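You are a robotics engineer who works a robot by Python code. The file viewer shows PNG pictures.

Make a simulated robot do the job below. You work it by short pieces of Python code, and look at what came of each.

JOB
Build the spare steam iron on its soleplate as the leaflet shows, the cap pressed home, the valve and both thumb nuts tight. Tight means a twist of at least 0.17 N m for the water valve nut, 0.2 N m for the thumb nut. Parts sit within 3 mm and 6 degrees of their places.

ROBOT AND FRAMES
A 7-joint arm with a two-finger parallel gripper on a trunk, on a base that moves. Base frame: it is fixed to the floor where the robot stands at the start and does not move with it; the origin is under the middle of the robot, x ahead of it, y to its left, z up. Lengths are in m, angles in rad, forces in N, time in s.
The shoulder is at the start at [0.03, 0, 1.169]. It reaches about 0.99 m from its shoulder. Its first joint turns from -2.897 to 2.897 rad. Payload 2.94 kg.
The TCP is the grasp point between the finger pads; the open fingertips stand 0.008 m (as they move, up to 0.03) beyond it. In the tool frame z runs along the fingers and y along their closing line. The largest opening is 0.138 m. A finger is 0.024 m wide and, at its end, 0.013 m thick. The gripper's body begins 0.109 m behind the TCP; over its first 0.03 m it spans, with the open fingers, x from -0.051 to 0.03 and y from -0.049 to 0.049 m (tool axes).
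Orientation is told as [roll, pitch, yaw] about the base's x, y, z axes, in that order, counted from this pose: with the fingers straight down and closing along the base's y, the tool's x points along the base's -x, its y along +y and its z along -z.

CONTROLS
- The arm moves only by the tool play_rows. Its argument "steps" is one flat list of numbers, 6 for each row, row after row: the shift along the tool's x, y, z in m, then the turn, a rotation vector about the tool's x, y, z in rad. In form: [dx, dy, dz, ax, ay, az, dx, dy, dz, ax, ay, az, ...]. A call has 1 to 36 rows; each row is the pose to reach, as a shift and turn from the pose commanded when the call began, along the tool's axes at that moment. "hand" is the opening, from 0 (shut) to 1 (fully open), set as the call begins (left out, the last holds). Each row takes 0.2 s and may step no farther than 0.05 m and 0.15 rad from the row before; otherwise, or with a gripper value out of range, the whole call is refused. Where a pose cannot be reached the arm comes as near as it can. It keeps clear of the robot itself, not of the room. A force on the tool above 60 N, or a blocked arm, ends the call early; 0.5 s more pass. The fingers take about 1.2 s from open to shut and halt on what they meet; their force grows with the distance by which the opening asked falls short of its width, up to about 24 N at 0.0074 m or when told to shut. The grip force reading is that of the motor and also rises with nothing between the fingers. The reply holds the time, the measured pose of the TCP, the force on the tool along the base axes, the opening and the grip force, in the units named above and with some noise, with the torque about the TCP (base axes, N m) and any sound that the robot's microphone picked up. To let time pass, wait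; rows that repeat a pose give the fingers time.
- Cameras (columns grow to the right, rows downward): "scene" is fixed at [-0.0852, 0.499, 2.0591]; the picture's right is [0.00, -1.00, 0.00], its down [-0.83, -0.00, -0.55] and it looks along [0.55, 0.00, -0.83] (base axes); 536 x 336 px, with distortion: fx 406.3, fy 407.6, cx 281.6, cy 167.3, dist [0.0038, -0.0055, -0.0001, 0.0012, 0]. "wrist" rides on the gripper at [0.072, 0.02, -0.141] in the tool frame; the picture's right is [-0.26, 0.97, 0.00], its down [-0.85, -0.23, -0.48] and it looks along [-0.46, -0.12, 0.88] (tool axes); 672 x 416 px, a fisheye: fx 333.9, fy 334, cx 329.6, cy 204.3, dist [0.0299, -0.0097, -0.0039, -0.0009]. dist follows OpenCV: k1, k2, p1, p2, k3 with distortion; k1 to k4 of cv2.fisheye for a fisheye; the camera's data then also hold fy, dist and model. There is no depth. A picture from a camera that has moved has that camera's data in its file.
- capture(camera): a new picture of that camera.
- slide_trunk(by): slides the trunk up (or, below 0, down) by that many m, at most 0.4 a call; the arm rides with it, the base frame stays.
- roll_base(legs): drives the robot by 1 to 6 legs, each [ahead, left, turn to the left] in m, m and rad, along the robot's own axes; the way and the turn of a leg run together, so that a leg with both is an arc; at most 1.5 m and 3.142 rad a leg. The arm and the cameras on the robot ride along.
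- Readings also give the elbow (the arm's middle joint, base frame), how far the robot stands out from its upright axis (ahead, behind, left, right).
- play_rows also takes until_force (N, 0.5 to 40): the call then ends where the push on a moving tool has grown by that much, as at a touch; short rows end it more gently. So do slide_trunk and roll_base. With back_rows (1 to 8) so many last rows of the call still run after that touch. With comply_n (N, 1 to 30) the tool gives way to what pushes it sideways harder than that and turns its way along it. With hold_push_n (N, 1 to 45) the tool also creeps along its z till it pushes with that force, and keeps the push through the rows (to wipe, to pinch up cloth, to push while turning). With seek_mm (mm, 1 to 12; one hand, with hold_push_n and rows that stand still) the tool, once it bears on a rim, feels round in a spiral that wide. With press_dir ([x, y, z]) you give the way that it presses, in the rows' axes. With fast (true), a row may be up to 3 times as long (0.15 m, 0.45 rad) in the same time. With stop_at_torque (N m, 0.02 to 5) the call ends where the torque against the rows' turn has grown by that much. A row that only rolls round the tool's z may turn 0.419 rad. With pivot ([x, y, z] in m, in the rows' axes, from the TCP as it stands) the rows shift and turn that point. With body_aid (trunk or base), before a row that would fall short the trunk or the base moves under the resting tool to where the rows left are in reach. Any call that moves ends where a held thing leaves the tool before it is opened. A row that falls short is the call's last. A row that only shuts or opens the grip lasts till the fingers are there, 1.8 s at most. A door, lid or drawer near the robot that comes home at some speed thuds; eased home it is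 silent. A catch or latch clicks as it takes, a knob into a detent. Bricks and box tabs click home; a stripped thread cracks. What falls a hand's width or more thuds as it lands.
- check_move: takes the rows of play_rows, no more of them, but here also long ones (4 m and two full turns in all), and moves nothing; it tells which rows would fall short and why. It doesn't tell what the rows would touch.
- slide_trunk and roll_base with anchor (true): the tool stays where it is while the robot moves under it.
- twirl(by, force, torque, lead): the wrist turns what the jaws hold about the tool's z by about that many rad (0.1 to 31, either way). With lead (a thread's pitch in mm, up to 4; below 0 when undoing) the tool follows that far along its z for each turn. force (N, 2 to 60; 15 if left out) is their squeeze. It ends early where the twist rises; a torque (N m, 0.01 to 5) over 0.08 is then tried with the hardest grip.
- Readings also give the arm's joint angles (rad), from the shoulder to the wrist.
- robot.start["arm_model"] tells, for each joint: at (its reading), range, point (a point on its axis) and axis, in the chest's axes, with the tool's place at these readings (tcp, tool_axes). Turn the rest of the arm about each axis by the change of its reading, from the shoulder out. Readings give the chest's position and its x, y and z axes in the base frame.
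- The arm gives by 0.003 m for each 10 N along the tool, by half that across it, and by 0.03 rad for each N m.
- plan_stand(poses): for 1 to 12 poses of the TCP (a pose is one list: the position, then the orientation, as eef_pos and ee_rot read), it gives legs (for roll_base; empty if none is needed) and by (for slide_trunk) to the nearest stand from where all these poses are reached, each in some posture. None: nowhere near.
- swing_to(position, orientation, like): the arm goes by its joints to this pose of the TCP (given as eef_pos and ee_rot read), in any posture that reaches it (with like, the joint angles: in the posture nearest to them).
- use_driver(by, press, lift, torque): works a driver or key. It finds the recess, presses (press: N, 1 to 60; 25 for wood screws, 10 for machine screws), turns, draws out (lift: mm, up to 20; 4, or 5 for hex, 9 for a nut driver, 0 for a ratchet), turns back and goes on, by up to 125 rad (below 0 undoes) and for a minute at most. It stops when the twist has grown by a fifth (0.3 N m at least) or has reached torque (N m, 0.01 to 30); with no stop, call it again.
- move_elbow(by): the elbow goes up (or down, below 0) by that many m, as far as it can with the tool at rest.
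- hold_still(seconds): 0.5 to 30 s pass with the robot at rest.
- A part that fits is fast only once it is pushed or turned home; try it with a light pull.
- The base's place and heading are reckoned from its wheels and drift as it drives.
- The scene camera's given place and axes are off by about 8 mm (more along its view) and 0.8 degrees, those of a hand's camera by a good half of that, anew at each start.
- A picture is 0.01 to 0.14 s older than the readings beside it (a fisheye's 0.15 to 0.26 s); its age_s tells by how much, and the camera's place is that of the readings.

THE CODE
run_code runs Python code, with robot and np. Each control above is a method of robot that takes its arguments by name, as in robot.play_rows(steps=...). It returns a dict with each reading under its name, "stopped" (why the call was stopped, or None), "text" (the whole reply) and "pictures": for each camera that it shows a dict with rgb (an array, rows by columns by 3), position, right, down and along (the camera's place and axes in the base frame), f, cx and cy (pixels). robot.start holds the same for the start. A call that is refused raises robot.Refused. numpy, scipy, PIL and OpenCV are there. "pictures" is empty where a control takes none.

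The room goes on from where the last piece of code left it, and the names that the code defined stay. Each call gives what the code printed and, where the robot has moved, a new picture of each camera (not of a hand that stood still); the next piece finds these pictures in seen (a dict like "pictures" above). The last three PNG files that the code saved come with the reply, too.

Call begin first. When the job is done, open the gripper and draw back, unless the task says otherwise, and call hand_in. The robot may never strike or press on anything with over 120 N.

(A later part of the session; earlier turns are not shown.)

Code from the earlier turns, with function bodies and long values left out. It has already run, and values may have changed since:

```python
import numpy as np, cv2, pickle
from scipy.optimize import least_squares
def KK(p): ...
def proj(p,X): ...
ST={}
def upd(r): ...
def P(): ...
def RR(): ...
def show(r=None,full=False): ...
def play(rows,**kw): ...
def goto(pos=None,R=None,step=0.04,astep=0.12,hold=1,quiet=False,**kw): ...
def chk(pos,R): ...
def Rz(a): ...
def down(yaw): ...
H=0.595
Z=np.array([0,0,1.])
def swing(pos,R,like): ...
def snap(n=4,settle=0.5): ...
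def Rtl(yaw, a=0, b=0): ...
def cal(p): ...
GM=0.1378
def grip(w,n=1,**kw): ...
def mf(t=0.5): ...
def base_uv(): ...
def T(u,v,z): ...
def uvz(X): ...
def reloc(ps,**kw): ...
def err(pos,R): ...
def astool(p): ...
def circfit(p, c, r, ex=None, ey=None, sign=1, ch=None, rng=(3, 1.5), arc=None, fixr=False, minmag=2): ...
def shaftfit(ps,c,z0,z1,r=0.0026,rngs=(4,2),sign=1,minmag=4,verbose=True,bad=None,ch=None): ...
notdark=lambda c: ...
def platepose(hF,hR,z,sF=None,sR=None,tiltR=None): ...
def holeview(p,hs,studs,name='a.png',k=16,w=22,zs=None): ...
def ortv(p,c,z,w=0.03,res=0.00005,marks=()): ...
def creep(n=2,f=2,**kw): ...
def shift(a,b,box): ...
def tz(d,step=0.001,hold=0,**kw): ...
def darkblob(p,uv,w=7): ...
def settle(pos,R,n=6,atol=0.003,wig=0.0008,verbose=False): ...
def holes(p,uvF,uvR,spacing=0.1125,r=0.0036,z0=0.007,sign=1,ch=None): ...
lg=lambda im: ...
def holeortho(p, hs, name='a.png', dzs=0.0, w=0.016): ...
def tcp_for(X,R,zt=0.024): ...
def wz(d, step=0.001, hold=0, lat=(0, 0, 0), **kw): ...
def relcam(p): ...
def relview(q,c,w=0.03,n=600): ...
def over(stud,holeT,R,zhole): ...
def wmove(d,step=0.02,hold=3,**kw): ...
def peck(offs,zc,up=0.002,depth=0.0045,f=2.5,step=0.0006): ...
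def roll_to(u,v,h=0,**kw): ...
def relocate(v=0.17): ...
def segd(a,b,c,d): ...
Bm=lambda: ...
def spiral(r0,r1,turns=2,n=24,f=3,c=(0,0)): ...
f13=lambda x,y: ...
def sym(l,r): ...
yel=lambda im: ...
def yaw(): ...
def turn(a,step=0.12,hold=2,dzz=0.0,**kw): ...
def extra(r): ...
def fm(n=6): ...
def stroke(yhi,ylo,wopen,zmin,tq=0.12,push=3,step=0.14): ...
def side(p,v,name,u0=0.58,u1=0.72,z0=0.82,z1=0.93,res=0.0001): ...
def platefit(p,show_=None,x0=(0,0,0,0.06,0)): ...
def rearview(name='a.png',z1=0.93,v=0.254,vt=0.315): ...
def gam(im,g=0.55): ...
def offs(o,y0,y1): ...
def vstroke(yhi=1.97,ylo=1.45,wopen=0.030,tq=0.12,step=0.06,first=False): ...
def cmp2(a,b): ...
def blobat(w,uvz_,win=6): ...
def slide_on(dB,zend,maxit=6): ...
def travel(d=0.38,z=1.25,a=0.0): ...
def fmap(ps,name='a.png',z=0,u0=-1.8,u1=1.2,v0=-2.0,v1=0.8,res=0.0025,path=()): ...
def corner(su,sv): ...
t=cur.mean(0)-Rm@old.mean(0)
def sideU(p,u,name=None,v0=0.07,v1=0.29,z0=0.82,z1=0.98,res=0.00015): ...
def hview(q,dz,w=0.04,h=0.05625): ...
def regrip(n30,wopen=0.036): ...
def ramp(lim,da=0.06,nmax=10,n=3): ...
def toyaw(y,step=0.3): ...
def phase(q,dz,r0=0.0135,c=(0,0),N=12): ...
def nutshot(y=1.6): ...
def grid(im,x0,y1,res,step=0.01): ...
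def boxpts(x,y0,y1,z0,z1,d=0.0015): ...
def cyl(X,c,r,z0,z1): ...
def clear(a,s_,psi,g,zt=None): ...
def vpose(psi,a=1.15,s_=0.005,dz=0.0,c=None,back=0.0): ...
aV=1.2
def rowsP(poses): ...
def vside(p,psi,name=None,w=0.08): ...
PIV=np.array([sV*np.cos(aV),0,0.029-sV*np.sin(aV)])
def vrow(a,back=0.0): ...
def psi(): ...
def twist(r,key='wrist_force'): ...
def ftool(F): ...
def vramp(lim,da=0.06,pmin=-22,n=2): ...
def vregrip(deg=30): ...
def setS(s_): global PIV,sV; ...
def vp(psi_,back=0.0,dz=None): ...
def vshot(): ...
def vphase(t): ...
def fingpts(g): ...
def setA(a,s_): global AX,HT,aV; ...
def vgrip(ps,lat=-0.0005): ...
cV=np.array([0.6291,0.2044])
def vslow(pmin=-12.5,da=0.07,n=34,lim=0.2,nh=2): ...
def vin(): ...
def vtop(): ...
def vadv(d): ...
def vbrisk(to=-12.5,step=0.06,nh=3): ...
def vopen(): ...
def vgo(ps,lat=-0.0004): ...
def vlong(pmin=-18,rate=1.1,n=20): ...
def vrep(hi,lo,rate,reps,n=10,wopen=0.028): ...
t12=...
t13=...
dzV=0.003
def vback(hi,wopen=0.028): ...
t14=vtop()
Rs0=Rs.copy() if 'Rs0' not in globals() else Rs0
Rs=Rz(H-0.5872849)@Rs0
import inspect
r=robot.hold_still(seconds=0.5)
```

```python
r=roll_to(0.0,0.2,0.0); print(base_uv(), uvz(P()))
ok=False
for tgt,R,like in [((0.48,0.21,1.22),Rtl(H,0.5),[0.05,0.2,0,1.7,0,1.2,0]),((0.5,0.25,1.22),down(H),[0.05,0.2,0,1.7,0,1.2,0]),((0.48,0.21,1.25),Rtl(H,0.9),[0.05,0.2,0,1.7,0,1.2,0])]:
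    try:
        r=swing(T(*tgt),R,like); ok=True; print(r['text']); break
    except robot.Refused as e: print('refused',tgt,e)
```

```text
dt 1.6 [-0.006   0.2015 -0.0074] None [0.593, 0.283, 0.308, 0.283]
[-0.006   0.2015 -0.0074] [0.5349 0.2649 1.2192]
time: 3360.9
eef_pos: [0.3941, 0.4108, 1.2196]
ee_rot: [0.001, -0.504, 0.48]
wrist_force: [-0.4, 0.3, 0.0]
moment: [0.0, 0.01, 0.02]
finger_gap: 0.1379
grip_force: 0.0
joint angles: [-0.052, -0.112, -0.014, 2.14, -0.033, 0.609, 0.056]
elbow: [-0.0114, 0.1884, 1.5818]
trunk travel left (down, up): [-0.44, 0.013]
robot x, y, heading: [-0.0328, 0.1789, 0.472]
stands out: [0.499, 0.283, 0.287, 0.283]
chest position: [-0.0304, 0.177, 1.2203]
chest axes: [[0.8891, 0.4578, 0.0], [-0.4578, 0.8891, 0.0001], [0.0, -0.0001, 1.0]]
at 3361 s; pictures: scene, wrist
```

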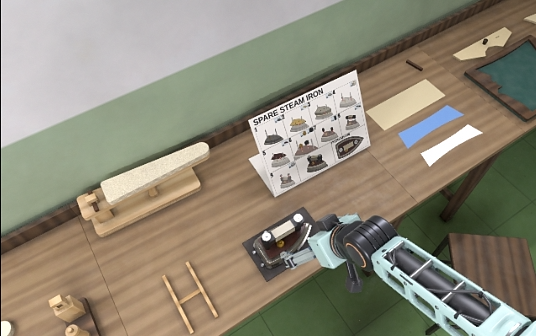

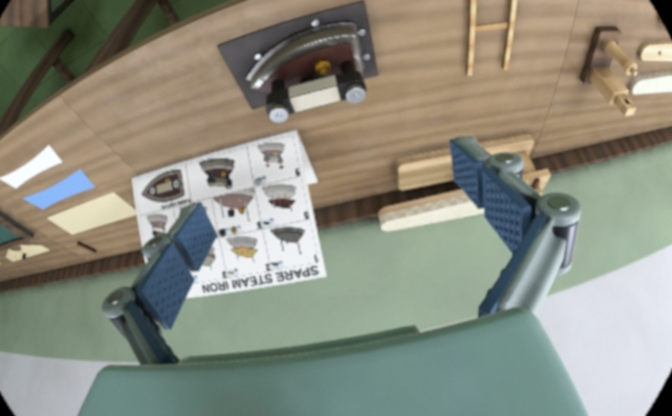

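```python
grip(GM)
print(chk(T(0.55,0.2,0.98),Rtl(H,0.95)))
goto(T(0.52,0.2,1.0),Rtl(H,0.9),quiet=True)
print(chk(T(0.575,0.2,0.91),Rtl(H,1.05)))
print(uvz(P()),ST['joint angles'] if 'joint angles' in ST else ST.keys())
```

```text
every row is in reach
every row is in reach
[0.5191 0.1991 0.9995] [-0.424, 0.578, -0.447, 2.508, -0.171, -0.812, 0.328]
at 3363 s; pictures: scene, wrist
```

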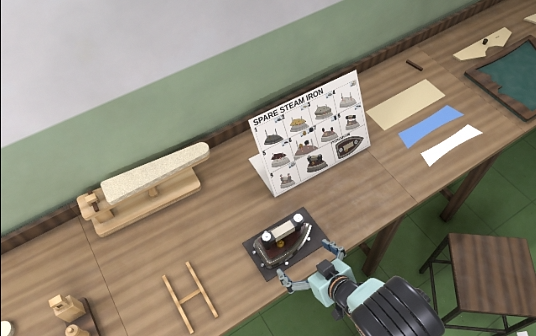

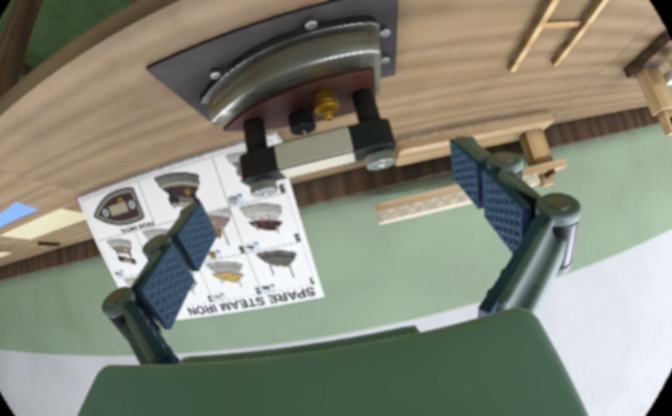

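```python
print(chk(T(0.585,0.19,0.915),Rtl(H,1.2)))
goto(T(0.55,0.19,0.94),Rtl(H,1.15),step=0.02,quiet=True)
goto(T(0.59,0.19,0.915),Rtl(H,1.2),step=0.01,until_force=3,quiet=True)
s=cal(snap(16)); print(uvz(s['position']), uvz(P()))
im=sideU(s,0.635,'a.png')
```

```text
every row is in reach
[0.4191 0.2135 0.8962] [0.5897 0.1908 0.9137]
at 3368 s; pictures: scene, wrist, a.png
```

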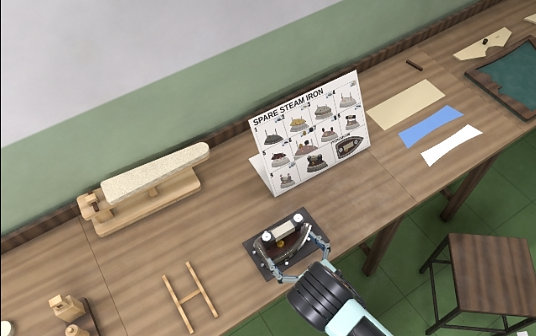

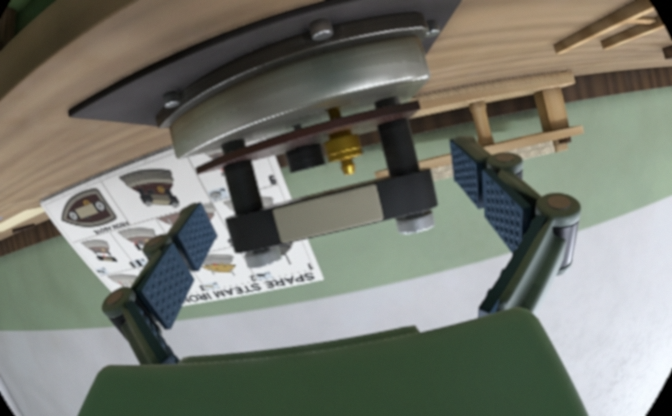

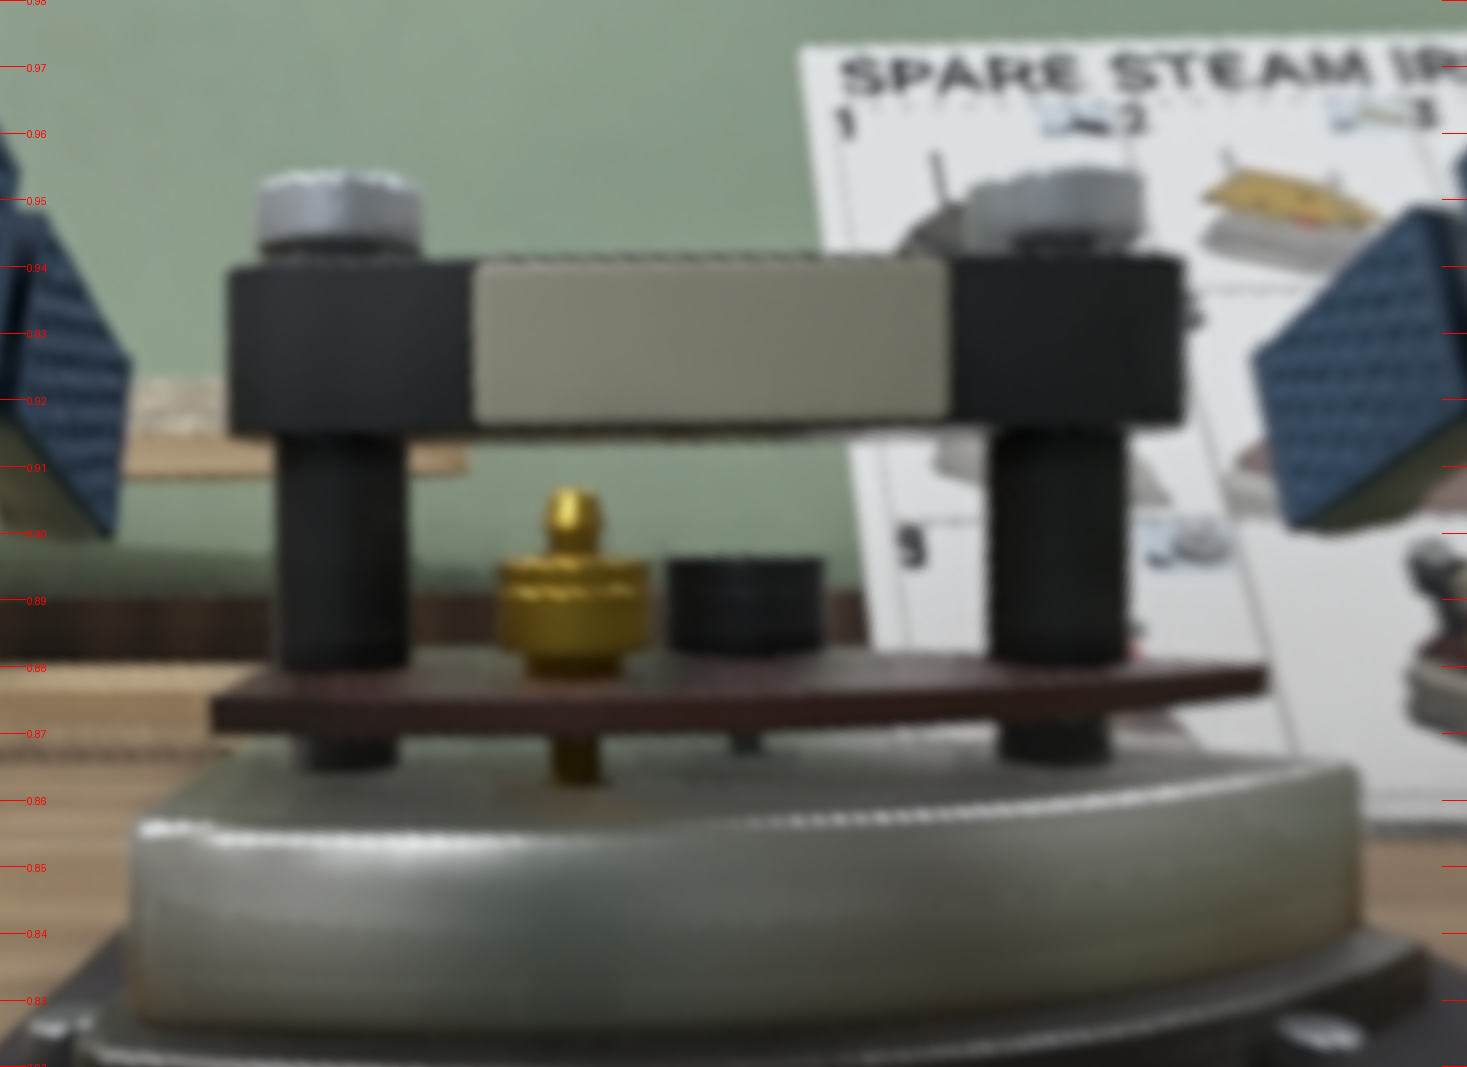

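```python
goto(T(0.54,0.19,0.96),Rtl(H,1.1),step=0.02,quiet=True)
goto(T(0.54,0.22,1.08),Rtl(H,0.4),quiet=True)
print(chk(T(0.68,0.30,1.06),down(H-0.5)), chk(T(0.66,0.36,1.0),Rs), chk(T(0.63,0.315,0.905),Rs))
print(aV,PIV,dzV,cV,H)
```

```text
every row is in reach would fall short: row 6 (row 6: the arm is stretched; short by 0.014 m and 0.105 rad; no clear posture reaches the last pose from here; it does with the base 0.1 m ahead and 0.0 to the left; it does with the tool turned by [0.436, -0.017, 0.297] rad about the base axes; with body_aid the robot looks for a place from which the rows are in reach) every row is in reach
0.35 [-0.0047  0.      0.0307] 0.003 [0.6291 0.2044] 0.4793873127088538
at 3371 s; pictures: scene, wrist
```

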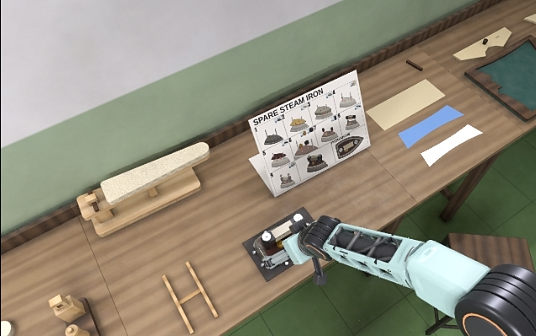

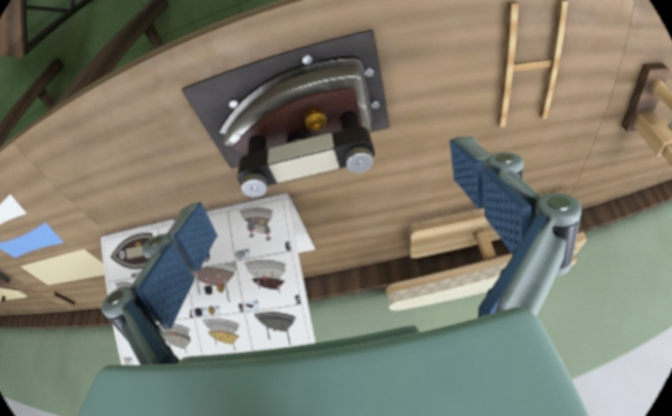

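```python
goto(T(0.54,0.25,1.10),down(H),quiet=True)
r=roll_to(0.12,0.2,0.0)
print(uvz(P()))
goto(T(0.68,0.30,1.06),down(H-0.5),astep=0.14,quiet=True)
print(chk(T(0.66,0.36,1.0),Rs)); print(chk(T(0.63,0.315,0.905),Rs)); print(ST['joint angles'])
```

```text
dt 1.5 [0.119  0.1958 0.0026] None [0.595, 0.283, 0.288, 0.283]
[0.668  0.2488 1.099 ]
every row is in reach
every row is in reach
[0.017, 0.607, 0.302, 1.58, -0.204, 0.991, 0.838]
at 3375 s; pictures: scene, wrist
```

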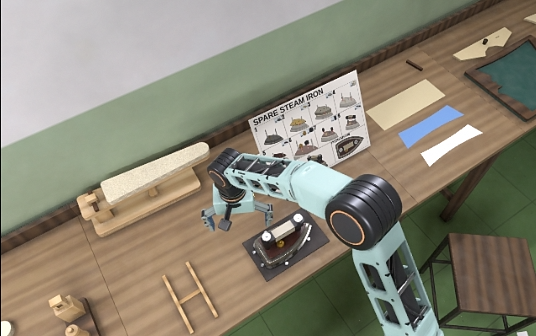

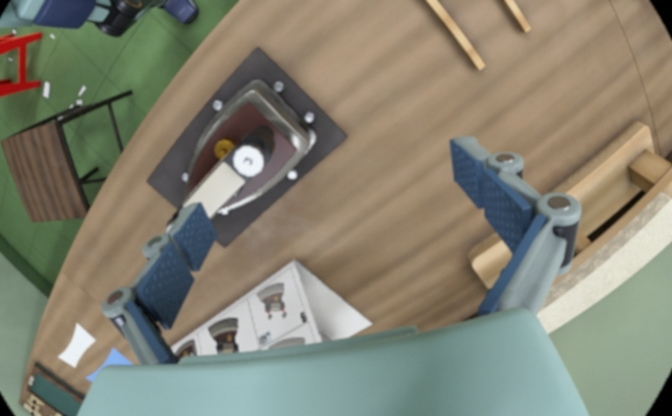

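```python
p1=cal(snap(6))
goto(T(0.67,0.2,1.06),down(H),quiet=True); p2=cal(snap(6))
H_old=H
x=reloc([p1,p2]); print(H, base_uv())
Rs=Rz(H-H_old)@Rs
s1=rearview('a.png',z1=0.96,v=0.21)
print(uvz(s1['position']), ST['joint angles'])
```

```text
mat: du,dv mm [ 0.4  -1.11] dth -0.0006 dz 0.0 n [59 60 59 44] rms 0.59
0.4787986477019628 [0.1191 0.1966 0.0032]
[0.6518 0.4876 0.9308] [0.049, 0.609, 0.342, 1.585, -0.234, 0.991, 0.656]
at 3392 s; pictures: scene, wrist, a.png
```

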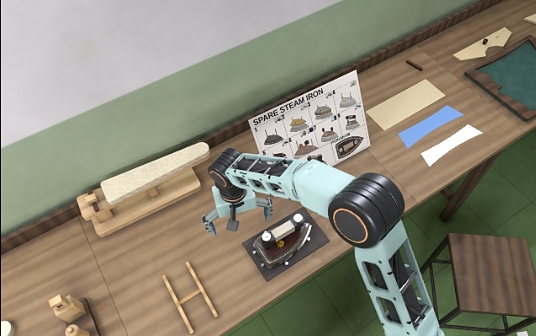

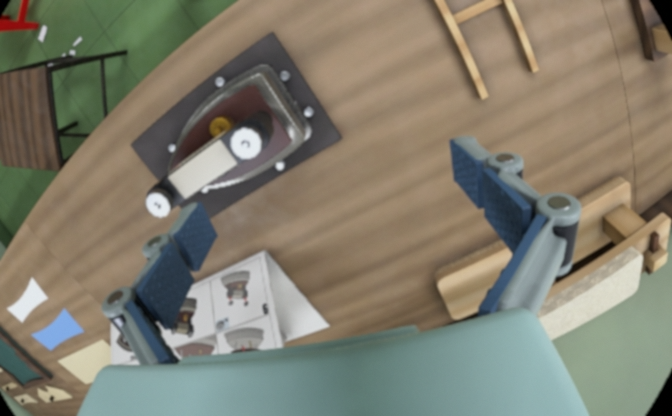

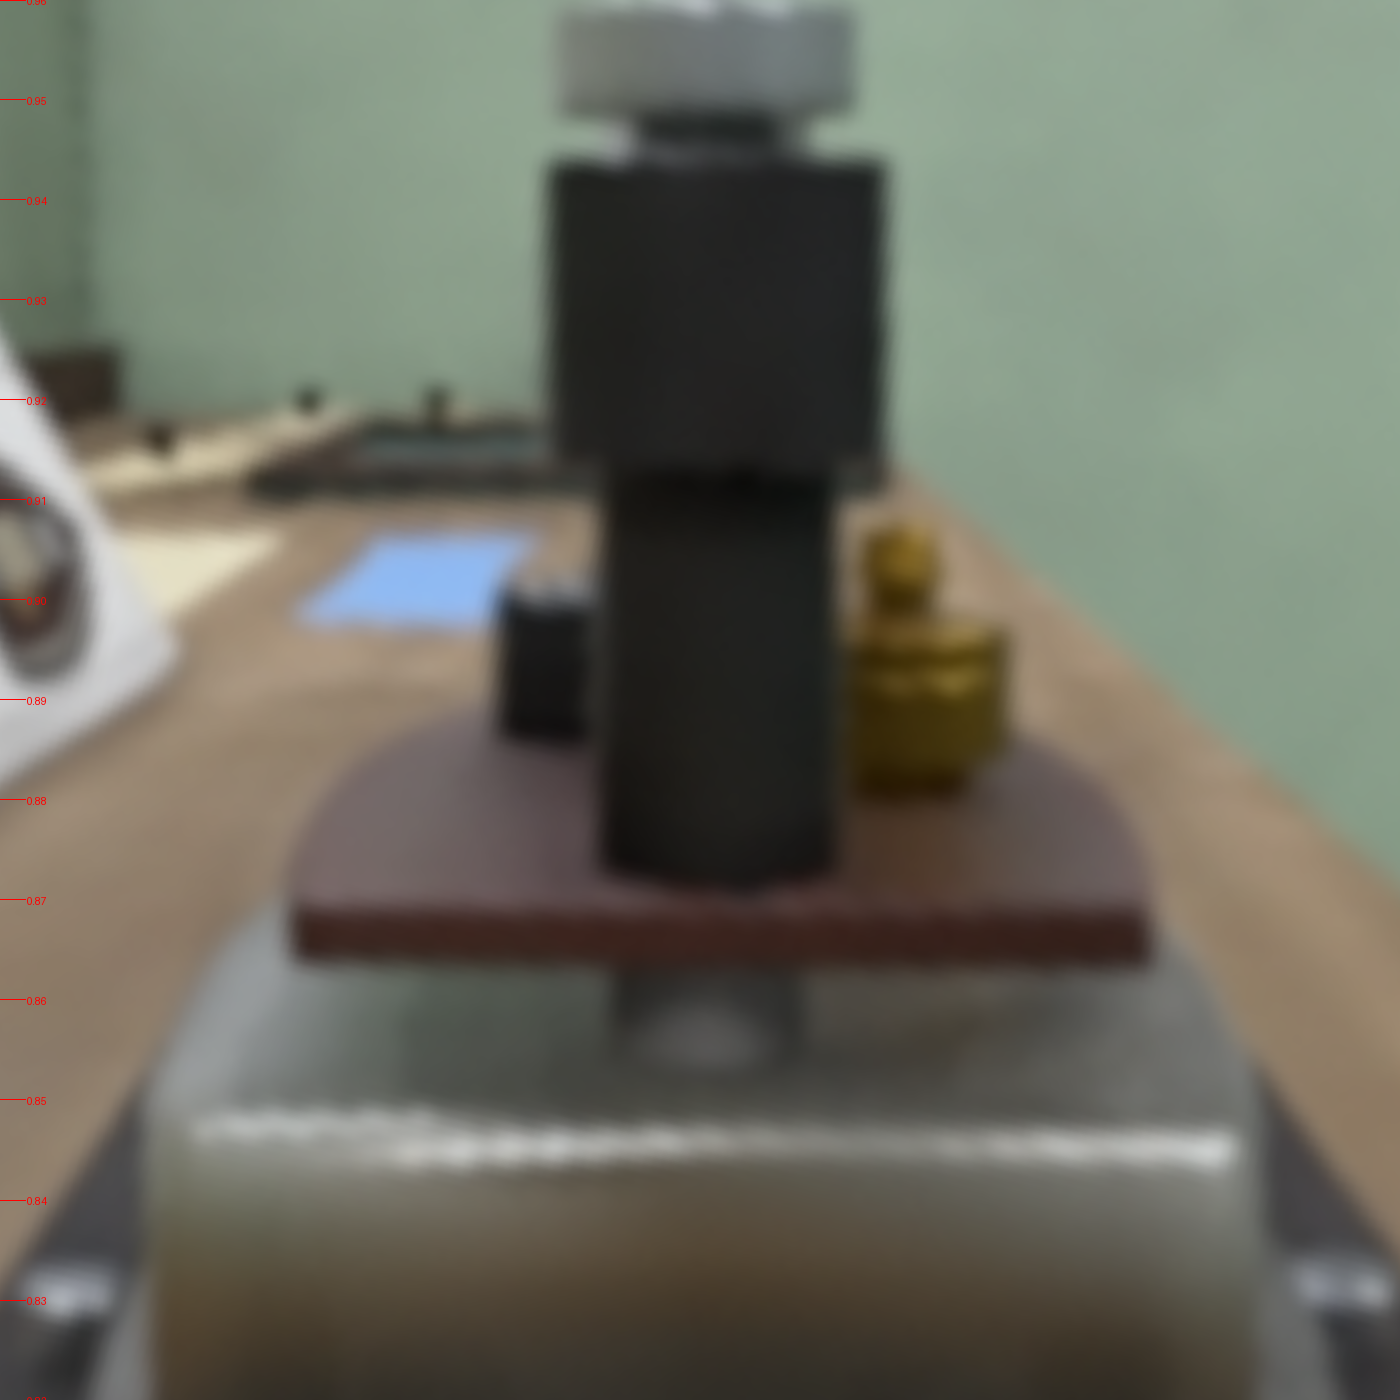

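```python
g={k:v for k,v in globals().items() if not k.startswith('_')}
print([k for k,v in g.items() if inspect.isfunction(v)])
print([(k,type(v).__name__) for k,v in g.items() if not inspect.isfunction(v) and not inspect.ismodule(v)])
```

```text
['least_squares', 'rpy2R', 'R2rpy', 'camR', 'KK', 'rays', 'proj', 'onz', 'tri', 'crop', 'upd', 'P', 'RR', 'show', 'rows_to', 'flat', 'play', 'goto', 'chk', 'cap', 'Rz', 'down', 'T', 'uvz', 'tilt', 'rectify', 'capavg', 'fk', 'ik', 'swing', 'snap', 'Rtl', 'sheet', 'corr', 'f', 'map_coordinates', 'gaussian_filter', 'gaussian_filter1d', 'fromtool', 'edgepts', 'fit', 'cal', 'cp', 'c_', 'ortho', 'grip', 'touch', 'mf', 'rel', 'probe', 'ext', 'toolcam', 'mark', 'h2', 'pose', 'base_uv', 'stand', 'roll', 'floor', 'isect', 'setframe', 'matfit', 'reloc', 'yaw', 'err', 'fine', 'tst', 'settle', 'astool', 'circfit', 'shaftfit', 'notdark', 'platepose', 'holeview', 'ortv', 'creep', 'shift', 'tz', 'darkblob', 'holes', 'lg', 'holeortho', 'tcp_for', 'wz', 'relcam', 'relview', 'over', 'wmove', 'peck', 'roll_to', 'relocate', 'segd', 'clear', 'Bm', 'slide_on', 'spiral', 'f13', 'k5', 'sym', 'b9', 'c9', 'yel', 'turn', 'extra', 'fm', 'stroke', 'side', 'platefit', 'rearview', 'gam', 'offs', 'vstroke', 'cmp2', 'vback', 'blobat', 'travel', 'fmap', 'corner', 'sideU', 'hview', 'regrip', 'ramp', 'toyaw', 'phase', 'nutshot', 'grid', 'boxpts', 'fingpts', 'cyl', 'vpose', 'vp', 'rowsP', 'vside', 'vrow', 'psi', 'twist', 'ftool', 'vramp', 'vregrip', 'setS', 'vopen', 'vshot', 'vgrip', 'vtop', 'vphase', 'setA', 'vslow', 'vin', 'vadv', 'vbrisk', 'vgo', 'vlong', 'vrep']
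[('robot', 'Robot'), ('seen', 'dict'), ('s', 'dict'), ('c', 'ndarray'), ('p', 'ndarray'), ('im', 'ndarray'), ('lib', 'str'), ('Rot', 'type'), ('R0', 'ndarray'), ('S0', 'dict'), ('W0', 'dict'), ('pts', 'ndarray'), ('k', 'int'), ('v', 'float'), ('lib2', 'str'), ('ST', 'dict'), ('r', 'dict'), ('H', 'float64'), ('U', 'ndarray'), ('V', 'ndarray'), ('Z', 'ndarray'), ('Rt', 'ndarray'), ('L1', 'dict'), ('sc', 'dict'), ('a', 'float'), ('b', 'ndarray'), ('X', 'ndarray'), ('A', 'ndarray'), ('up', 'ndarray'), ('nrm', 'ndarray'), ('LP', 'list'), ('pos', 'ndarray'), ('i', 'int'), ('LP2', 'list'), ('q', 'dict'), ('AM', 'dict'), ('q0', 'ndarray'), ('q1', 'dict'), ('t', 'ndarray'), ('p_', 'ndarray'), ('R_', 'ndarray'), ('p1', 'dict'), ('p2', 'dict'), ('CAL', 'list'), ('poses', 'list'), ('u', 'float'), ('z', 'float64'), ('y', 'float'), ('a_', 'float'), ('b_', 'int'), ('raw', 'dict'), ('OBS', 'list'), ('Mn', 'ndarray'), ('tn', 'ndarray'), ('names', 'list'), ('X0', 'ndarray'), ('x0', 'ndarray'), ('so', 'OptimizeResult'), ('XM', 'ndarray'), ('CC', 'ndarray'), ('EO', 'ndarray'), ('p0', 'ndarray'), ('ch', 'ndarray'), ('d', 'float64'), ('n', 'str'), ('s_', 'float'), ('Xs', 'ndarray'), ('E', 'ndarray'), ('uin', 'ndarray'), ('uo', 'ndarray'), ('j', 'int'), ('ci', 'ndarray'), ('co', 'ndarray'), ('so1', 'OptimizeResult'), ('so2', 'OptimizeResult'), ('so3', 'OptimizeResult'), ('so4', 'OptimizeResult'), ('CT', 'ndarray'), ('CV', 'list'), ('F', 'ndarray'), ('G', 'dict'), ('GM', 'float'), ('Rh', 'ndarray'), ('FI', 'dict'), ('w', 'dict'), ('z0', 'float64'), ('ZT', 'float'), ('tc', 'dict'), ('nm', 'str'), ('box', 'tuple'), ('g', 'tuple'), ('L', 'str'), ('S1', 'dict'), ('S2', 'dict'), ('t2', 'tuple'), ('sp', 'dict'), ('S3', 'dict'), ('I', 'Image'), ('x', 'ndarray'), ('S4', 'dict'), ('S5', 'dict'), ('S6',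 'dict'), ('l', 'list'), ('M1', 'dict'), ('L_', 'ndarray'), ('ZM', 'float'), ('MTH', 'float'), ('H0', 'float'), ('U0', 'ndarray'), ('V0', 'ndarray'), ('MATC', 'ndarray'), ('O', 'ndarray'), ('GP', 'list'), ('Rg', 'ndarray'), ('cum', 'int'), ('dz', 'float64'), ('pA', 'dict'), ('pB', 'dict'), ('pC', 'dict'), ('pt', 'dict'), ('HG', 'dict'), ('uv', 'tuple'), ('r_', 'float'), ('pD', 'dict'), ('Hs', 'float64'), ('Os', 'ndarray'), ('SP', 'list'), ('SF', 'ndarray'), ('SR', 'ndarray'), ('ZS', 'float'), ('hF', 'ndarray'), ('hR', 'ndarray'), ('Rp', 'ndarray'), ('pH', 'dict'), ('p3', 'dict'), ('sF', 'ndarray'), ('sR', 'ndarray'), ('ref', 'dict'), ('c0', 'ndarray'), ('rows', 'list'), ('CP', 'list'), ('hp', 'dict'), ('CH', 'dict'), ('ob', 'list'), ('zc', 'float64'), ('Rc_', 'ndarray'), ('F0', 'ndarray'), ('dd', 'float64'), ('i1', 'ndarray'), ('i2', 'ndarray'), ('WP', 'list'), ('t3', 'tuple'), ('Rw', 'ndarray'), ('W2', 'ndarray'), ('q2', 'dict'), ('ztouch', 'float64'), ('q3', 'dict'), ('q4', 'dict'), ('q5', 'dict'), ('zt_', 'float'), ('c2', 'ndarray'), ('hole', 'ndarray'), ('holeT', 'ndarray'), ('tgt', 'tuple'), ('ims', 'list'), ('QQ', 'list'), ('qq', 'dict'), ('ok', 'bool'), ('Rv', 'ndarray'), ('B1', 'dict'), ('Rw1', 'ndarray'), ('W1', 'ndarray'), ('tg', 'ndarray'), ('h', 'float64'), ('zt1', 'float64'), ('Ri', 'ndarray'), ('MP', 'list'), ('MH', 'dict'), ('Rm', 'ndarray'), ('ztop', 'float64'), ('Rs', 'ndarray'), ('V1', 'dict'), ('N1', 'dict'), ('N2', 'dict'), ('c1', 'ndarray'), ('BN', 'ndarray'), ('Rn', 'ndarray'), ('n1', 'dict'), ('n2', 'dict'), ('zt2', 'float64'), ('n3', 'dict'), ('zb', 'float'), ('n4', 'dict'), ('SV', 'ndarray'), ('ZV', 'float'), ('n5', 'dict'), ('i3', 'ndarray'), ('zz', 'float64'), ('pv', 'dict'), ('a1', 'dict'), ('a2', 'dict'), ('s1', 'dict'), ('pa', 'dict'), ('pb',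 'dict'), ('pb0', 'dict'), ('pb1', 'dict'), ('pb2', 'dict'), ('qB', 'dict'), ('ex_', 'ndarray'), ('ey_', 'ndarray'), ('ss', 'ndarray'), ('w0', 'ndarray'), ('chn', 'ndarray'), ('WW', 'ndarray'), ('sg', 'int'), ('Y', 'ndarray'), ('s2', 'dict'), ('k1', 'dict'), ('k2', 'dict'), ('Rk', 'ndarray'), ('k3', 'dict'), ('B', 'ndarray'), ('yk', 'float'), ('oc', 'ndarray'), ('C', 'ndarray'), ('nst', 'float'), ('pics', 'list'), ('m', 'int'), ('w1', 'dict'), ('w2', 'dict'), ('w3', 'dict'), ('ws', 'tuple'), ('res', 'float'), ('zg', 'float64'), ('dB', 'float64'), ('f1', 'dict'), ('route', 'list'), ('f2', 'dict'), ('f3', 'dict'), ('f4', 'dict'), ('g1', 'dict'), ('g2', 'dict'), ('Rr', 'ndarray'), ('Rq', 'ndarray'), ('f5', 'dict'), ('f6', 'dict'), ('cur', 'ndarray'), ('cen', 'ndarray'), ('old', 'ndarray'), ('th', 'float'), ('ps', 'list'), ('u_', 'float'), ('v_', 'float'), ('z_', 'float'), ('Rside', 'ndarray'), ('sv', 'dict'), ('sh', 'dict'), ('s0', 'dict'), ('cH', 'ndarray'), ('Ra', 'ndarray'), ('tot', 'float64'), ('y0', 'float64'), ('tot2', 'float64'), ('zn', 'float64'), ('ph', 'dict'), ('qt', 'dict'), ('ex', 'ndarray'), ('ey', 'ndarray'), ('ez', 'ndarray'), ('va', 'dict'), ('R', 'ndarray'), ('vb', 'dict'), ('cV', 'ndarray'), ('aV', 'float'), ('dzV', 'float'), ('vc', 'dict'), ('sV', 'float'), ('PIV', 'ndarray'), ('AX', 'ndarray'), ('HT', 'ndarray'), ('done', 'bool'), ('t1', 'tuple'), ('t4', 'tuple'), ('ub', 'float'), ('dzt', 'float'), ('out', 'list'), ('q_', 'ndarray'), ('t5', 'tuple'), ('t6', 'tuple'), ('t7', 'tuple'), ('t8', 'tuple'), ('t9', 'tuple'), ('t10', 'tuple'), ('st', 'int'), ('t11', 'tuple'), ('t12', 'tuple'), ('t13', 'tuple'), ('th_', 'float'), ('t0', 'float'), ('t14', 'tuple'), ('Rs0', 'ndarray'), ('like', 'list'), ('H_old', 'float64')]
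at 3392 s; pictures: none, as the robot has not moved
```

```python
for nm_ in ['t1','t4','t5','t6','t7','t8','t9','t10','t11','t12','t13','t14']:
    try: print(nm_, vphase(globals()[nm_]))
    except Exception as e: print(nm_, 'err', str(e)[:50])
```

```text
t1 {'r': 11.28, 'amp': 0.088, 'vertex': 11.4, 'flat': -3.6}
t4 {'r': 11.26, 'amp': 0.066, 'vertex': 2.1, 'flat': -12.9}
t5 {'r': 11.23, 'amp': 0.083, 'vertex': 1.4, 'flat': -13.6}
t6 {'r': 11.27, 'amp': 0.069, 'vertex': -2.1, 'flat': 12.9}
t7 {'r': 11.29, 'amp': 0.083, 'vertex': -7.2, 'flat': 7.8}
t8 {'r': 11.19, 'amp': 0.098, 'vertex': 13.6, 'flat': -1.4}
t9 {'r': 11.2, 'amp': 0.087, 'vertex': 8.7, 'flat': -6.3}
t10 {'r': 11.23, 'amp': 0.074, 'vertex': 6.2, 'flat': -8.8}
t11 {'r': 11.23, 'amp': 0.068, 'vertex': 0.2, 'flat': -14.8}
t12 {'r': 11.19, 'amp': 0.077, 'vertex': -9.2, 'flat': 5.8}
t13 {'r': 11.21, 'amp': 0.114, 'vertex': -14.0, 'flat': 1.0}
t14 {'r': 11.2, 'amp': 0.091, 'vertex': 13.3, 'flat': -1.7}
at 3392 s; pictures: none, as the robot has not moved
```

```python
goto(T(0.60,0.25,1.10),down(H),quiet=True)
r=roll_to(0.068,0.202,0.06)
goto(T(0.66,0.2,1.06),down(H),quiet=True); p1=cal(snap(6))
goto(T(0.64,0.26,1.04),down(H+0.5),quiet=True); p2=cal(snap(6))
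H_old=H
x=reloc([p1,p2]); Rs=Rz(H-H_old)@Rs
print(H, base_uv(), ST['joint angles'], ST['chest position'])
setA(0.64,0.0015); dzV=0.0012
goto(T(0.565,0.25,1.0),down(H+1.57),quiet=True)
goto(T(0.565,0.25,0.97),down(H+1.57),quiet=True)
print(chk(T(0.568,0.25,0.91),down(H+1.57)), ST['joint angles'])
```

```text
dt 1.4 [0.0711 0.2062 0.0492] None [0.528, 0.283, 0.288, 0.283]
mat: du,dv mm [-0.6   0.58] dth -0.0005 dz 0.0 n [60 60 60 51] rms 0.26
0.4782683922719259 [0.0715 0.2053 0.0497] [0.26, 0.672, 0.442, 1.562, -0.325, 0.986, -0.175] [0.0349, 0.2172, 1.2194]
every row is in reach [0.456, 0.689, 0.632, 1.904, -0.586, 0.742, -1.0]
at 3402 s; pictures: scene, wrist
```

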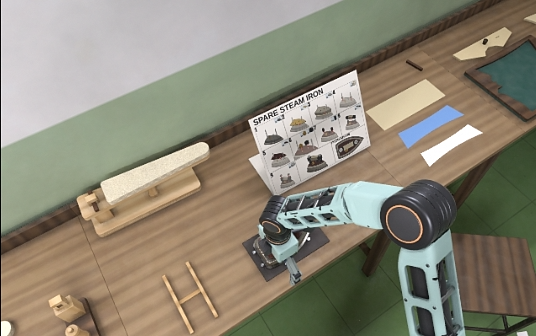

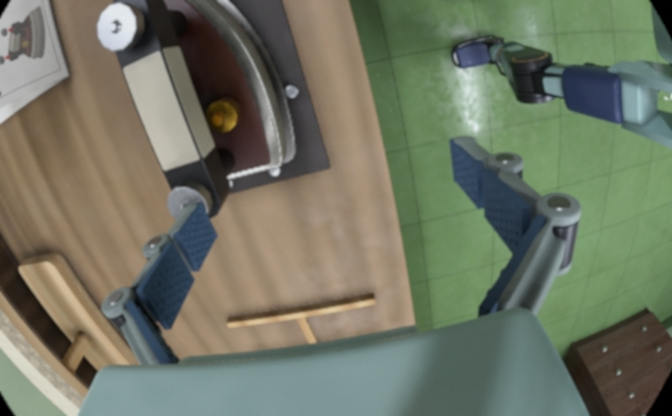

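```python
goto(T(0.56,0.25,1.01),down(H+1.57),step=0.02,quiet=True)
r=grip(0.028,3); print(ST['finger_gap'],extra(r))
goto(T(0.565,0.25,0.97),down(H+1.57),quiet=True)
goto(T(0.568,0.25,0.91),down(H+1.57),step=0.012,until_force=3,quiet=True)
s=snap(20); q=relcam(s); c=cV-uvz(P())[:2]; dz=0.896-P()[2]
t15=(q,c,dz); print(vphase(t15), c, dz, 't14', t14[1:], uvz(P()))
def vcen(t):
    q,c,dz=t
    ang=np.linspace(0,2*np.pi,360,endpoint=False); rs=np.arange(0.0085,0.015,0.00005); c=np.array(c,float)
    for it in range(4):
        X=np.stack([c[0]+rs[None]*np.cos(ang)[:,None],c[1]+rs[None]*np.sin(ang)[:,None],np.full((360,len(rs)),dz)],-1)
        uv=proj(q,X.reshape(-1,3)).reshape(360,len(rs),2).astype(np.float32)
        im=cv2.remap(q['rgb'].astype(np.float32),uv[...,0],uv[...,1],cv2.INTER_CUBIC)[...,1]
        g=-np.gradient(cv2.GaussianBlur(im,(0,0),3),axis=1); w=np.clip(g-0.5*g.max(1,keepdims=True),0,None)+1e-9
        re=(w*rs).sum(1)/w.sum(1); wt=np.clip(g.max(1),0,None)
        A=np.c_[np.ones(360),np.cos(ang),np.sin(ang)]
        so=least_squares(lambda x:(A@x-re*1000)*wt/wt.mean(),np.r_[12,0,0],loss='soft_l1',f_scale=0.1).x
        c=c+so[1:3]/1000
    return np.round((c-t[1])*1000,2)
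for t_ in (t12,t13,t14,t15): print(vcen(t_))
goto(T(0.565,0.25,0.97),down(H+1.57),step=0.02,quiet=True)
vin(); print(ST['joint angles'], uvz(P()))
```

```text
0.0281 
{'r': 11.28, 'amp': 0.098, 'vertex': 14.5, 'flat': -0.5} [ 0.0619 -0.0446] -0.016199999999999992 t14 (array([ 0.0596, -0.0453]), np.float64(-0.012800000000000034)) [0.5672 0.249  0.9122]
[ 1.24 -1.34]
[ 2.17 -0.57]
[2.4  0.36]
[ 1.46 -0.22]
[-0.143, 0.668, -0.213, 2.374, -0.178, -0.536, 0.257] [0.5832 0.204  0.9205]
at 3416 s; pictures: scene, wrist
```

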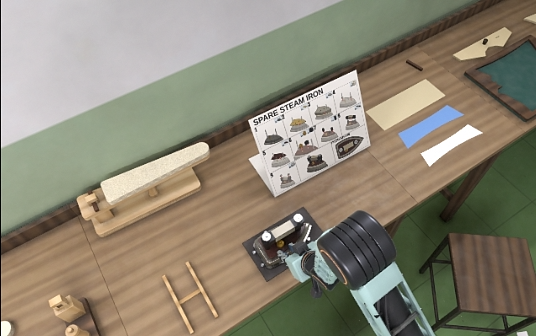

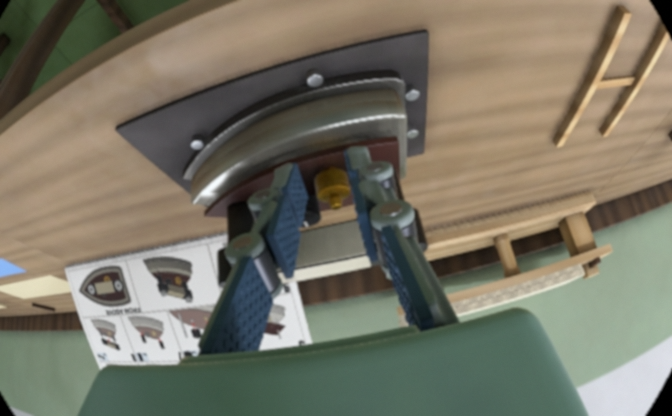

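```python
ok=vgo(6); print(ok)
if ok:
    vrep(6,-9,1.1,1)
    a=[upd(robot.hold_still(seconds=0.5)) for i in range(6)]; print('rest',[twist(x,'mean force') for x in a],''.join(extra(x) for x in a))
```

```text
settled; rot err [ 3.3 -5.  -0. ] res [-1.3  0.4 -1.1]
grip [0.6272 0.2038 0.8901] 6.2 0.0228  [-0.   2.1 -0. ] 0.007
True
[(4, 0.165), (2, 0.117), (0, 0.158), (-3, 0.136), (-5, 0.187), (-7, 0.128), (-9, 0.156)] F [0.2 2.2 0.2] gap 0.0228
rest [0.103, 0.138, 0.095, 0.124, 0.1, 0.094]
at 3450 s; pictures: scene, wrist
```

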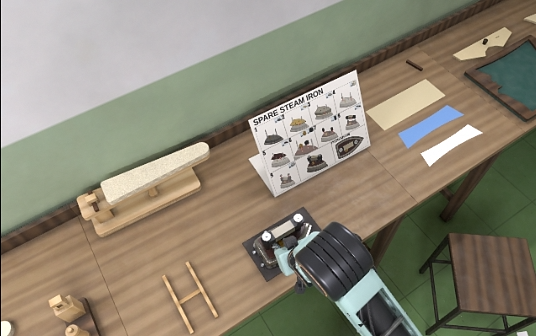

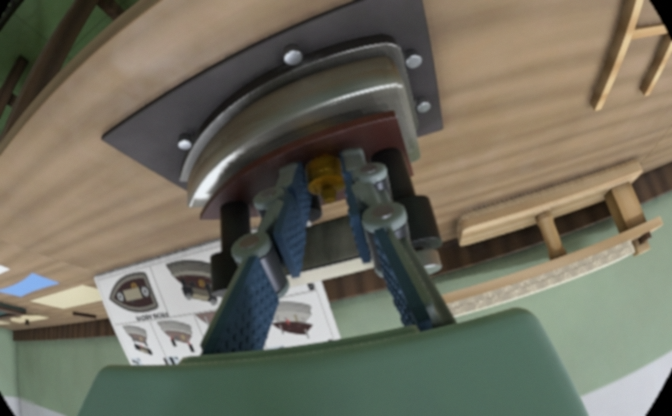

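```python
import linecache
print(ST['grip_force'], ST['finger_gap'])
for f_ in [turn,stroke,platefit,vstroke,ramp,vpose,vrep]:
    print(f_.__name__, f_.__code__.co_filename)
```

```text
24.2 0.0228
turn code95
stroke code98
platefit code104
vstroke code117
ramp code178
vpose code186
vrep code219
at 3450 s; pictures: none, as the robot has not moved
```

```python
def tw_avg(n=8,dt=0.5):
    a=[upd(robot.hold_still(seconds=dt)) for i in range(n)]
    Fm=np.mean([x['mean force'] for x in a],0); M=np.mean([x['moment'] for x in a],0)
    t_=M+np.cross(-RR()@PIV,Fm)
    return round(float(t_[2]),3), np.round(ftool(Fm),1), np.round(ftool(t_*100),1), ''.join(extra(x) for x in a)
for k in range(6): print(ST['time'], tw_avg(), round(psi(),1))
```

```text
3449.8 (0.099, array([ 0.6,  2.9, -0.1]), array([-8.8, -0.3,  9.9]), '') -9.1
3453.9 (0.102, array([ 0.7,  2.8, -0.2]), array([-6.8,  2.1, 10.2]), '') -9.2
3458.0 (0.086, array([ 0.8,  2.9, -0. ]), array([-8.1,  0.8,  8.6]), '') -9.2
3462.1 (0.082, array([ 0.8,  2.9, -0. ]), array([-6.4,  0.8,  8.2]), '') -9.2
3466.1 (0.079, array([ 0.8,  2.8, -0. ]), array([-6.1,  1.5,  7.9]), '') -9.2
3470.2 (0.069, array([ 0.6,  3. , -0. ]), array([-6.4, -0.3,  6.9]), '') -9.2
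at 3474 s; pictures: scene, wrist
```

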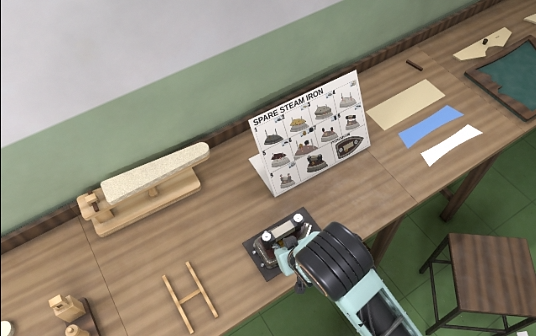

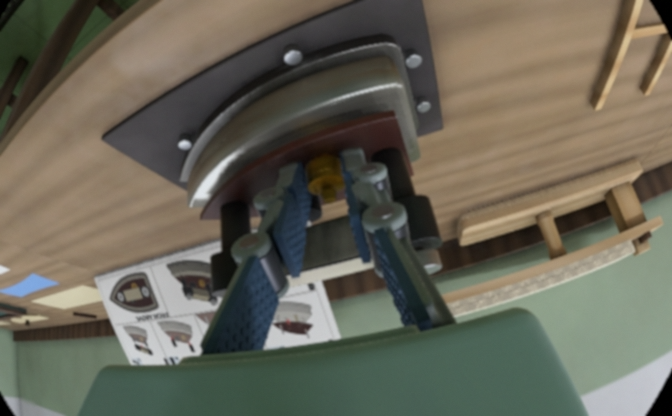

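```python
F=mf(); play([list(np.r_[RR().T@F/12000,0,0,0])])
r=grip(0.028,2); print(extra(r))
a=-np.radians(-2-psi()); m=3
r=play([vrow(a*(j+1)/m) for j in range(m)]+[vrow(a)],until_force=4); print(r['stopped'],psi())
print('zero',tw_avg(6))
wmove([0.001,0,0.002],hold=2,until_force=3)
print(uvz(P()+RR()@PIV))
r=grip(0.0,4); print(ST['finger_gap'],extra(r),tw_avg(4))
z00=(P()+RR()@PIV)[2]
for k in range(12):
    r=play([list(np.r_[RR().T@(-Z*0.0003),0,0,0]),list(np.r_[RR().T@(-Z*0.0006),0,0,0])])
    t_=tw_avg(2); dzz=(P()+RR()@PIV)[2]-z00
    print(k,round(dzz*1000,2),t_,ST['finger_gap'],extra(r))
    if dzz<-0.0028 or t_[1][2]>26 or extra(r): break
```

```text
None -2.227637553260782
zero (-0.0, array([-0. ,  0.1,  0. ]), array([-0.2,  0.3, -0. ]), '')
[0.6291 0.2049 0.8928]
0.0229  (-0.016, array([-0.1,  1.5, -0.1]), array([-0.1, -0.3, -1.6]), '')
0 0.05 (0.017, array([-0.3,  0.2,  2.5]), array([ 2.8, -1.5,  1.7]), '') 0.0229 
1 0.08 (0.02, array([0.1, 0.6, 2.5]), array([1.2, 2.8, 2. ]), '') 0.0229 
2 0.1 (0.004, array([-0.4,  0.7,  4.6]), array([ 0.8, -1.3,  0.4]), '') 0.0229 
3 -0.0 (-0.01, array([-0.3,  0.6,  4.7]), array([ 4.9,  1.6, -1. ]), '') 0.0229 
4 0.04 (-0.015, array([-0.4,  0.6,  6.8]), array([ 5.8, -0.2, -1.5]), '') 0.0229 
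5 0.04 (-0.001, array([-0.7,  0.4,  9.1]), array([ 3.5,  2.3, -0.1]), '') 0.0229 
6 0.04 (-0.013, array([-0.6,  0.5,  9.2]), array([ 5.7,  2.2, -1.3]), '') 0.0229 
7 -0.02 (-0.027, array([-1.1,  0.4, 11.7]), array([-0.8,  2.6, -2.7]), '') 0.0229 
8 -0.03 (-0.035, array([-1. ,  0.6, 11.1]), array([-4.7, -0.9, -3.5]), '') 0.0229 
9 0.01 (-0.011, array([-1.4,  0.1, 13.2]), array([-1.4,  2.2, -1.1]), '') 0.0229 
10 -0.04 (-0.003, array([-2.2,  0.2, 15.2]), array([ 2.5, -0.7, -0.3]), '') 0.0229 
11 -0.04 (0.012, array([-1.9, -0.1, 15.1]), array([ 2. , -0.2,  1.2]), '') 0.0229
at 3502 s; pictures: scene, wrist
```

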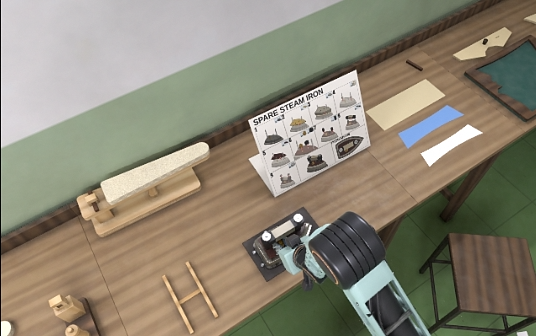

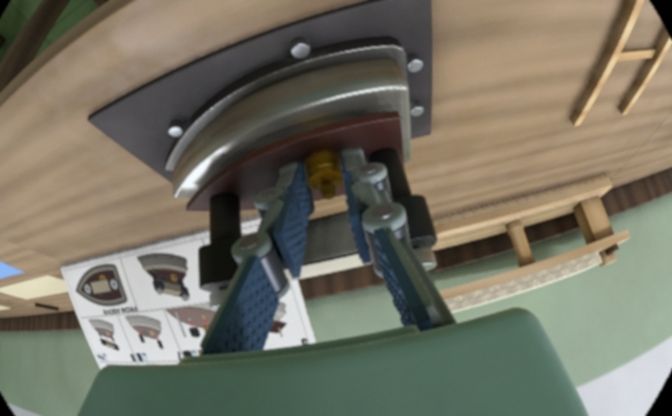

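```python
for k in range(12):
    r=play([list(np.r_[RR().T@(-Z*0.0004),0,0,0]),list(np.r_[RR().T@(-Z*0.0008),0,0,0])])
    t_=tw_avg(2); dzz=(P()+RR()@PIV)[2]-z00
    print(k,round(dzz*1000,2),t_,ST['finger_gap'],extra(r))
    if dzz<-0.0015 or t_[1][2]>27 or extra(r): break
for k in range(6):
    F=mf(1)
    if np.linalg.norm(F)<1.5: break
    play([list(np.r_[RR().T@F/6000,0,0,0]),list(np.r_[RR().T@F/3500,0,0,0])])
print(tw_avg(4), uvz(P()+RR()@PIV))
```

```text
0 -3.44 (0.078, array([-0.6,  1.7, 11.9]), array([-6.4, -0.6,  7.8]), '') 0.0229 
(0.057, array([-0. ,  0.4,  0. ]), array([-6.7, -4.2,  5.7]), '') [0.6302 0.2037 0.8891]
at 3513 s; pictures: scene, wrist
```

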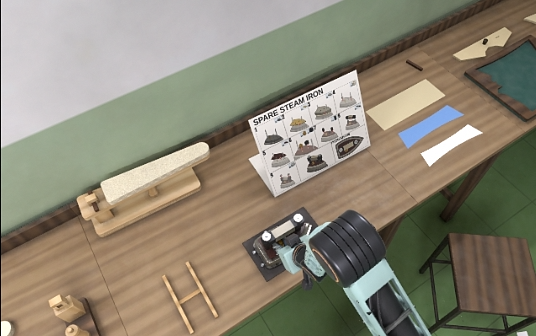

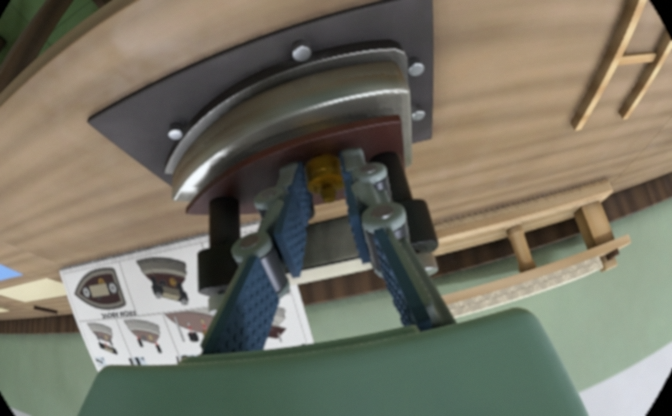

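```python
r=grip(0.028,2); print(extra(r))
wmove([0,0,0.002],hold=1)
r=play([vrow(0,b) for b in (0.003,0.007,0.012,0.018,0.024)],until_force=4); print(r['stopped'],extra(r))
print([np.round(j['range'],2).tolist() for j in robot.start['arm_model']['joints']] if 'joints' in robot.start['arm_model'] else robot.start['arm_model'])
for a,s_ in ((1.0,0.006),(1.1,0.006),(1.1,0.007),(1.2,0.006),(1.2,0.007),(1.3,0.006),(1.3,0.007),(1.4,0.006)):
    zl=0.8817+0.001+0.012*np.sin(a)+(0.0035-s_)*np.tan(a)
    print(a,s_,'zline',round(zl,4),*[(p,clear(a,s_,np.radians(p),0.023).tolist()) for p in (-24,-16,-8,0,8,16)],'open',clear(a,s_,0,0.027).tolist())
```

```text
None 
{'at': [-0.08587, 0.24801, -0.1508, 1.83923, 0.04259, 1.05732, -0.08116], 'range': [[-2.86234, 2.86234], [-1.46608, 2.05949], [-2.56563, 2.56563], [0.03491, 2.56563], [-2.86234, 2.86234], [-2.00713, 2.00713], [-3.00197, 3.00197]], 'point': [[0.03, 0.0, -0.14], [0.03, 0.0, 0.0], [0.0564, 0.0023, 0.1047], [0.1512, 0.0053, 0.3407], [0.2653, -0.0025, 0.3154], [0.4719, -0.0193, 0.1985], [0.4719, -0.0193, 0.1285]], 'axis': [[0.0, 0.0, -1.0], [-0.0858, 0.9963, 0.0], [0.2446, 0.0211, 0.9694], [0.0601, 0.9975, -0.0369], [0.8682, -0.0705, -0.4912], [0.0811, 0.9967, 0.0003], [0.0001, 0.0003, -1.0]], 'slides': [False, False, False, False, False, False, False], 'tcp': [0.4719, -0.0192, -0.0735], 'tool_axes': [[-1.0, 0.0, -0.0001], [0.0, 1.0, 0.0003], [0.0001, 0.0003, -1.0]]}
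1.0 0.006 zline 0.8889 (-24, [1.4, 4.6, 15.6]) (-16, [3.5, 3.7, 13.5]) (-8, [5.4, 2.2, 10.9]) (0, [7.3, 1.8, 8.1]) (8, [5.4, 3.1, 5.7]) (16, [3.5, 5.7, 3.8]) open [7.3, 0.2, 7.8]
1.1 0.006 zline 0.8885 (-24, [3.2, 4.6, 17.1]) (-16, [4.9, 3.7, 15.0]) (-8, [6.6, 2.4, 12.2]) (0, [8.1, 2.4, 9.2]) (8, [6.6, 4.0, 6.6]) (16, [4.9, 6.7, 4.5]) open [8.1, 0.9, 9.0]
1.1 0.007 zline 0.8865 (-24, [2.8, 4.6, 16.2]) (-16, [4.5, 3.7, 14.1]) (-8, [6.1, 2.2, 11.3]) (0, [7.7, 1.9, 8.3]) (8, [6.1, 3.2, 5.8]) (16, [4.5, 5.7, 3.8]) open [7.7, 0.2, 8.1]
1.2 0.006 zline 0.8875 (-24, [4.9, 4.6, 18.4]) (-16, [6.3, 3.7, 16.2]) (-8, [7.6, 2.7, 13.3]) (0, [8.8, 3.1, 10.2]) (8, [7.6, 5.0, 7.4]) (16, [6.3, 7.8, 5.1]) open [8.8, 1.7, 9.9]
1.2 0.007 zline 0.8849 (-24, [4.5, 4.6, 17.5]) (-16, [5.9, 3.7, 15.3]) (-8, [7.2, 2.4, 12.4]) (0, [8.5, 2.5, 9.2]) (8, [7.2, 4.1, 6.5]) (16, [5.9, 6.8, 4.4]) open [8.5, 1.0, 9.0]
1.3 0.006 zline 0.8853 (-24, [6.5, 4.6, 19.4]) (-16, [7.5, 3.7, 17.1]) (-8, [8.5, 3.1, 14.1]) (0, [9.4, 3.9, 10.9]) (8, [8.5, 6.0, 7.9]) (16, [7.5, 8.9, 5.5]) open [9.4, 2.5, 10.6]
1.3 0.007 zline 0.8817 (-24, [6.2, 4.6, 18.4]) (-16, [7.2, 3.7, 16.1]) (-8, [8.2, 2.7, 13.2]) (0, [9.1, 3.2, 9.9]) (8, [8.2, 5.1, 7.0]) (16, [7.2, 7.9, 4.7]) open [9.1, 1.8, 9.6]
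1.4 0.006 zline 0.88 (-24, [8.0, 4.6, 20.1]) (-16, [8.6, 3.7, 17.8]) (-8, [9.2, 3.5, 14.7]) (0, [9.8, 4.7, 11.4]) (8, [9.2, 7.0, 8.3]) (16, [8.6, 10.0, 5.8]) open [9.8, 3.5, 11.1]
at 3516 s; pictures: scene, wrist
```

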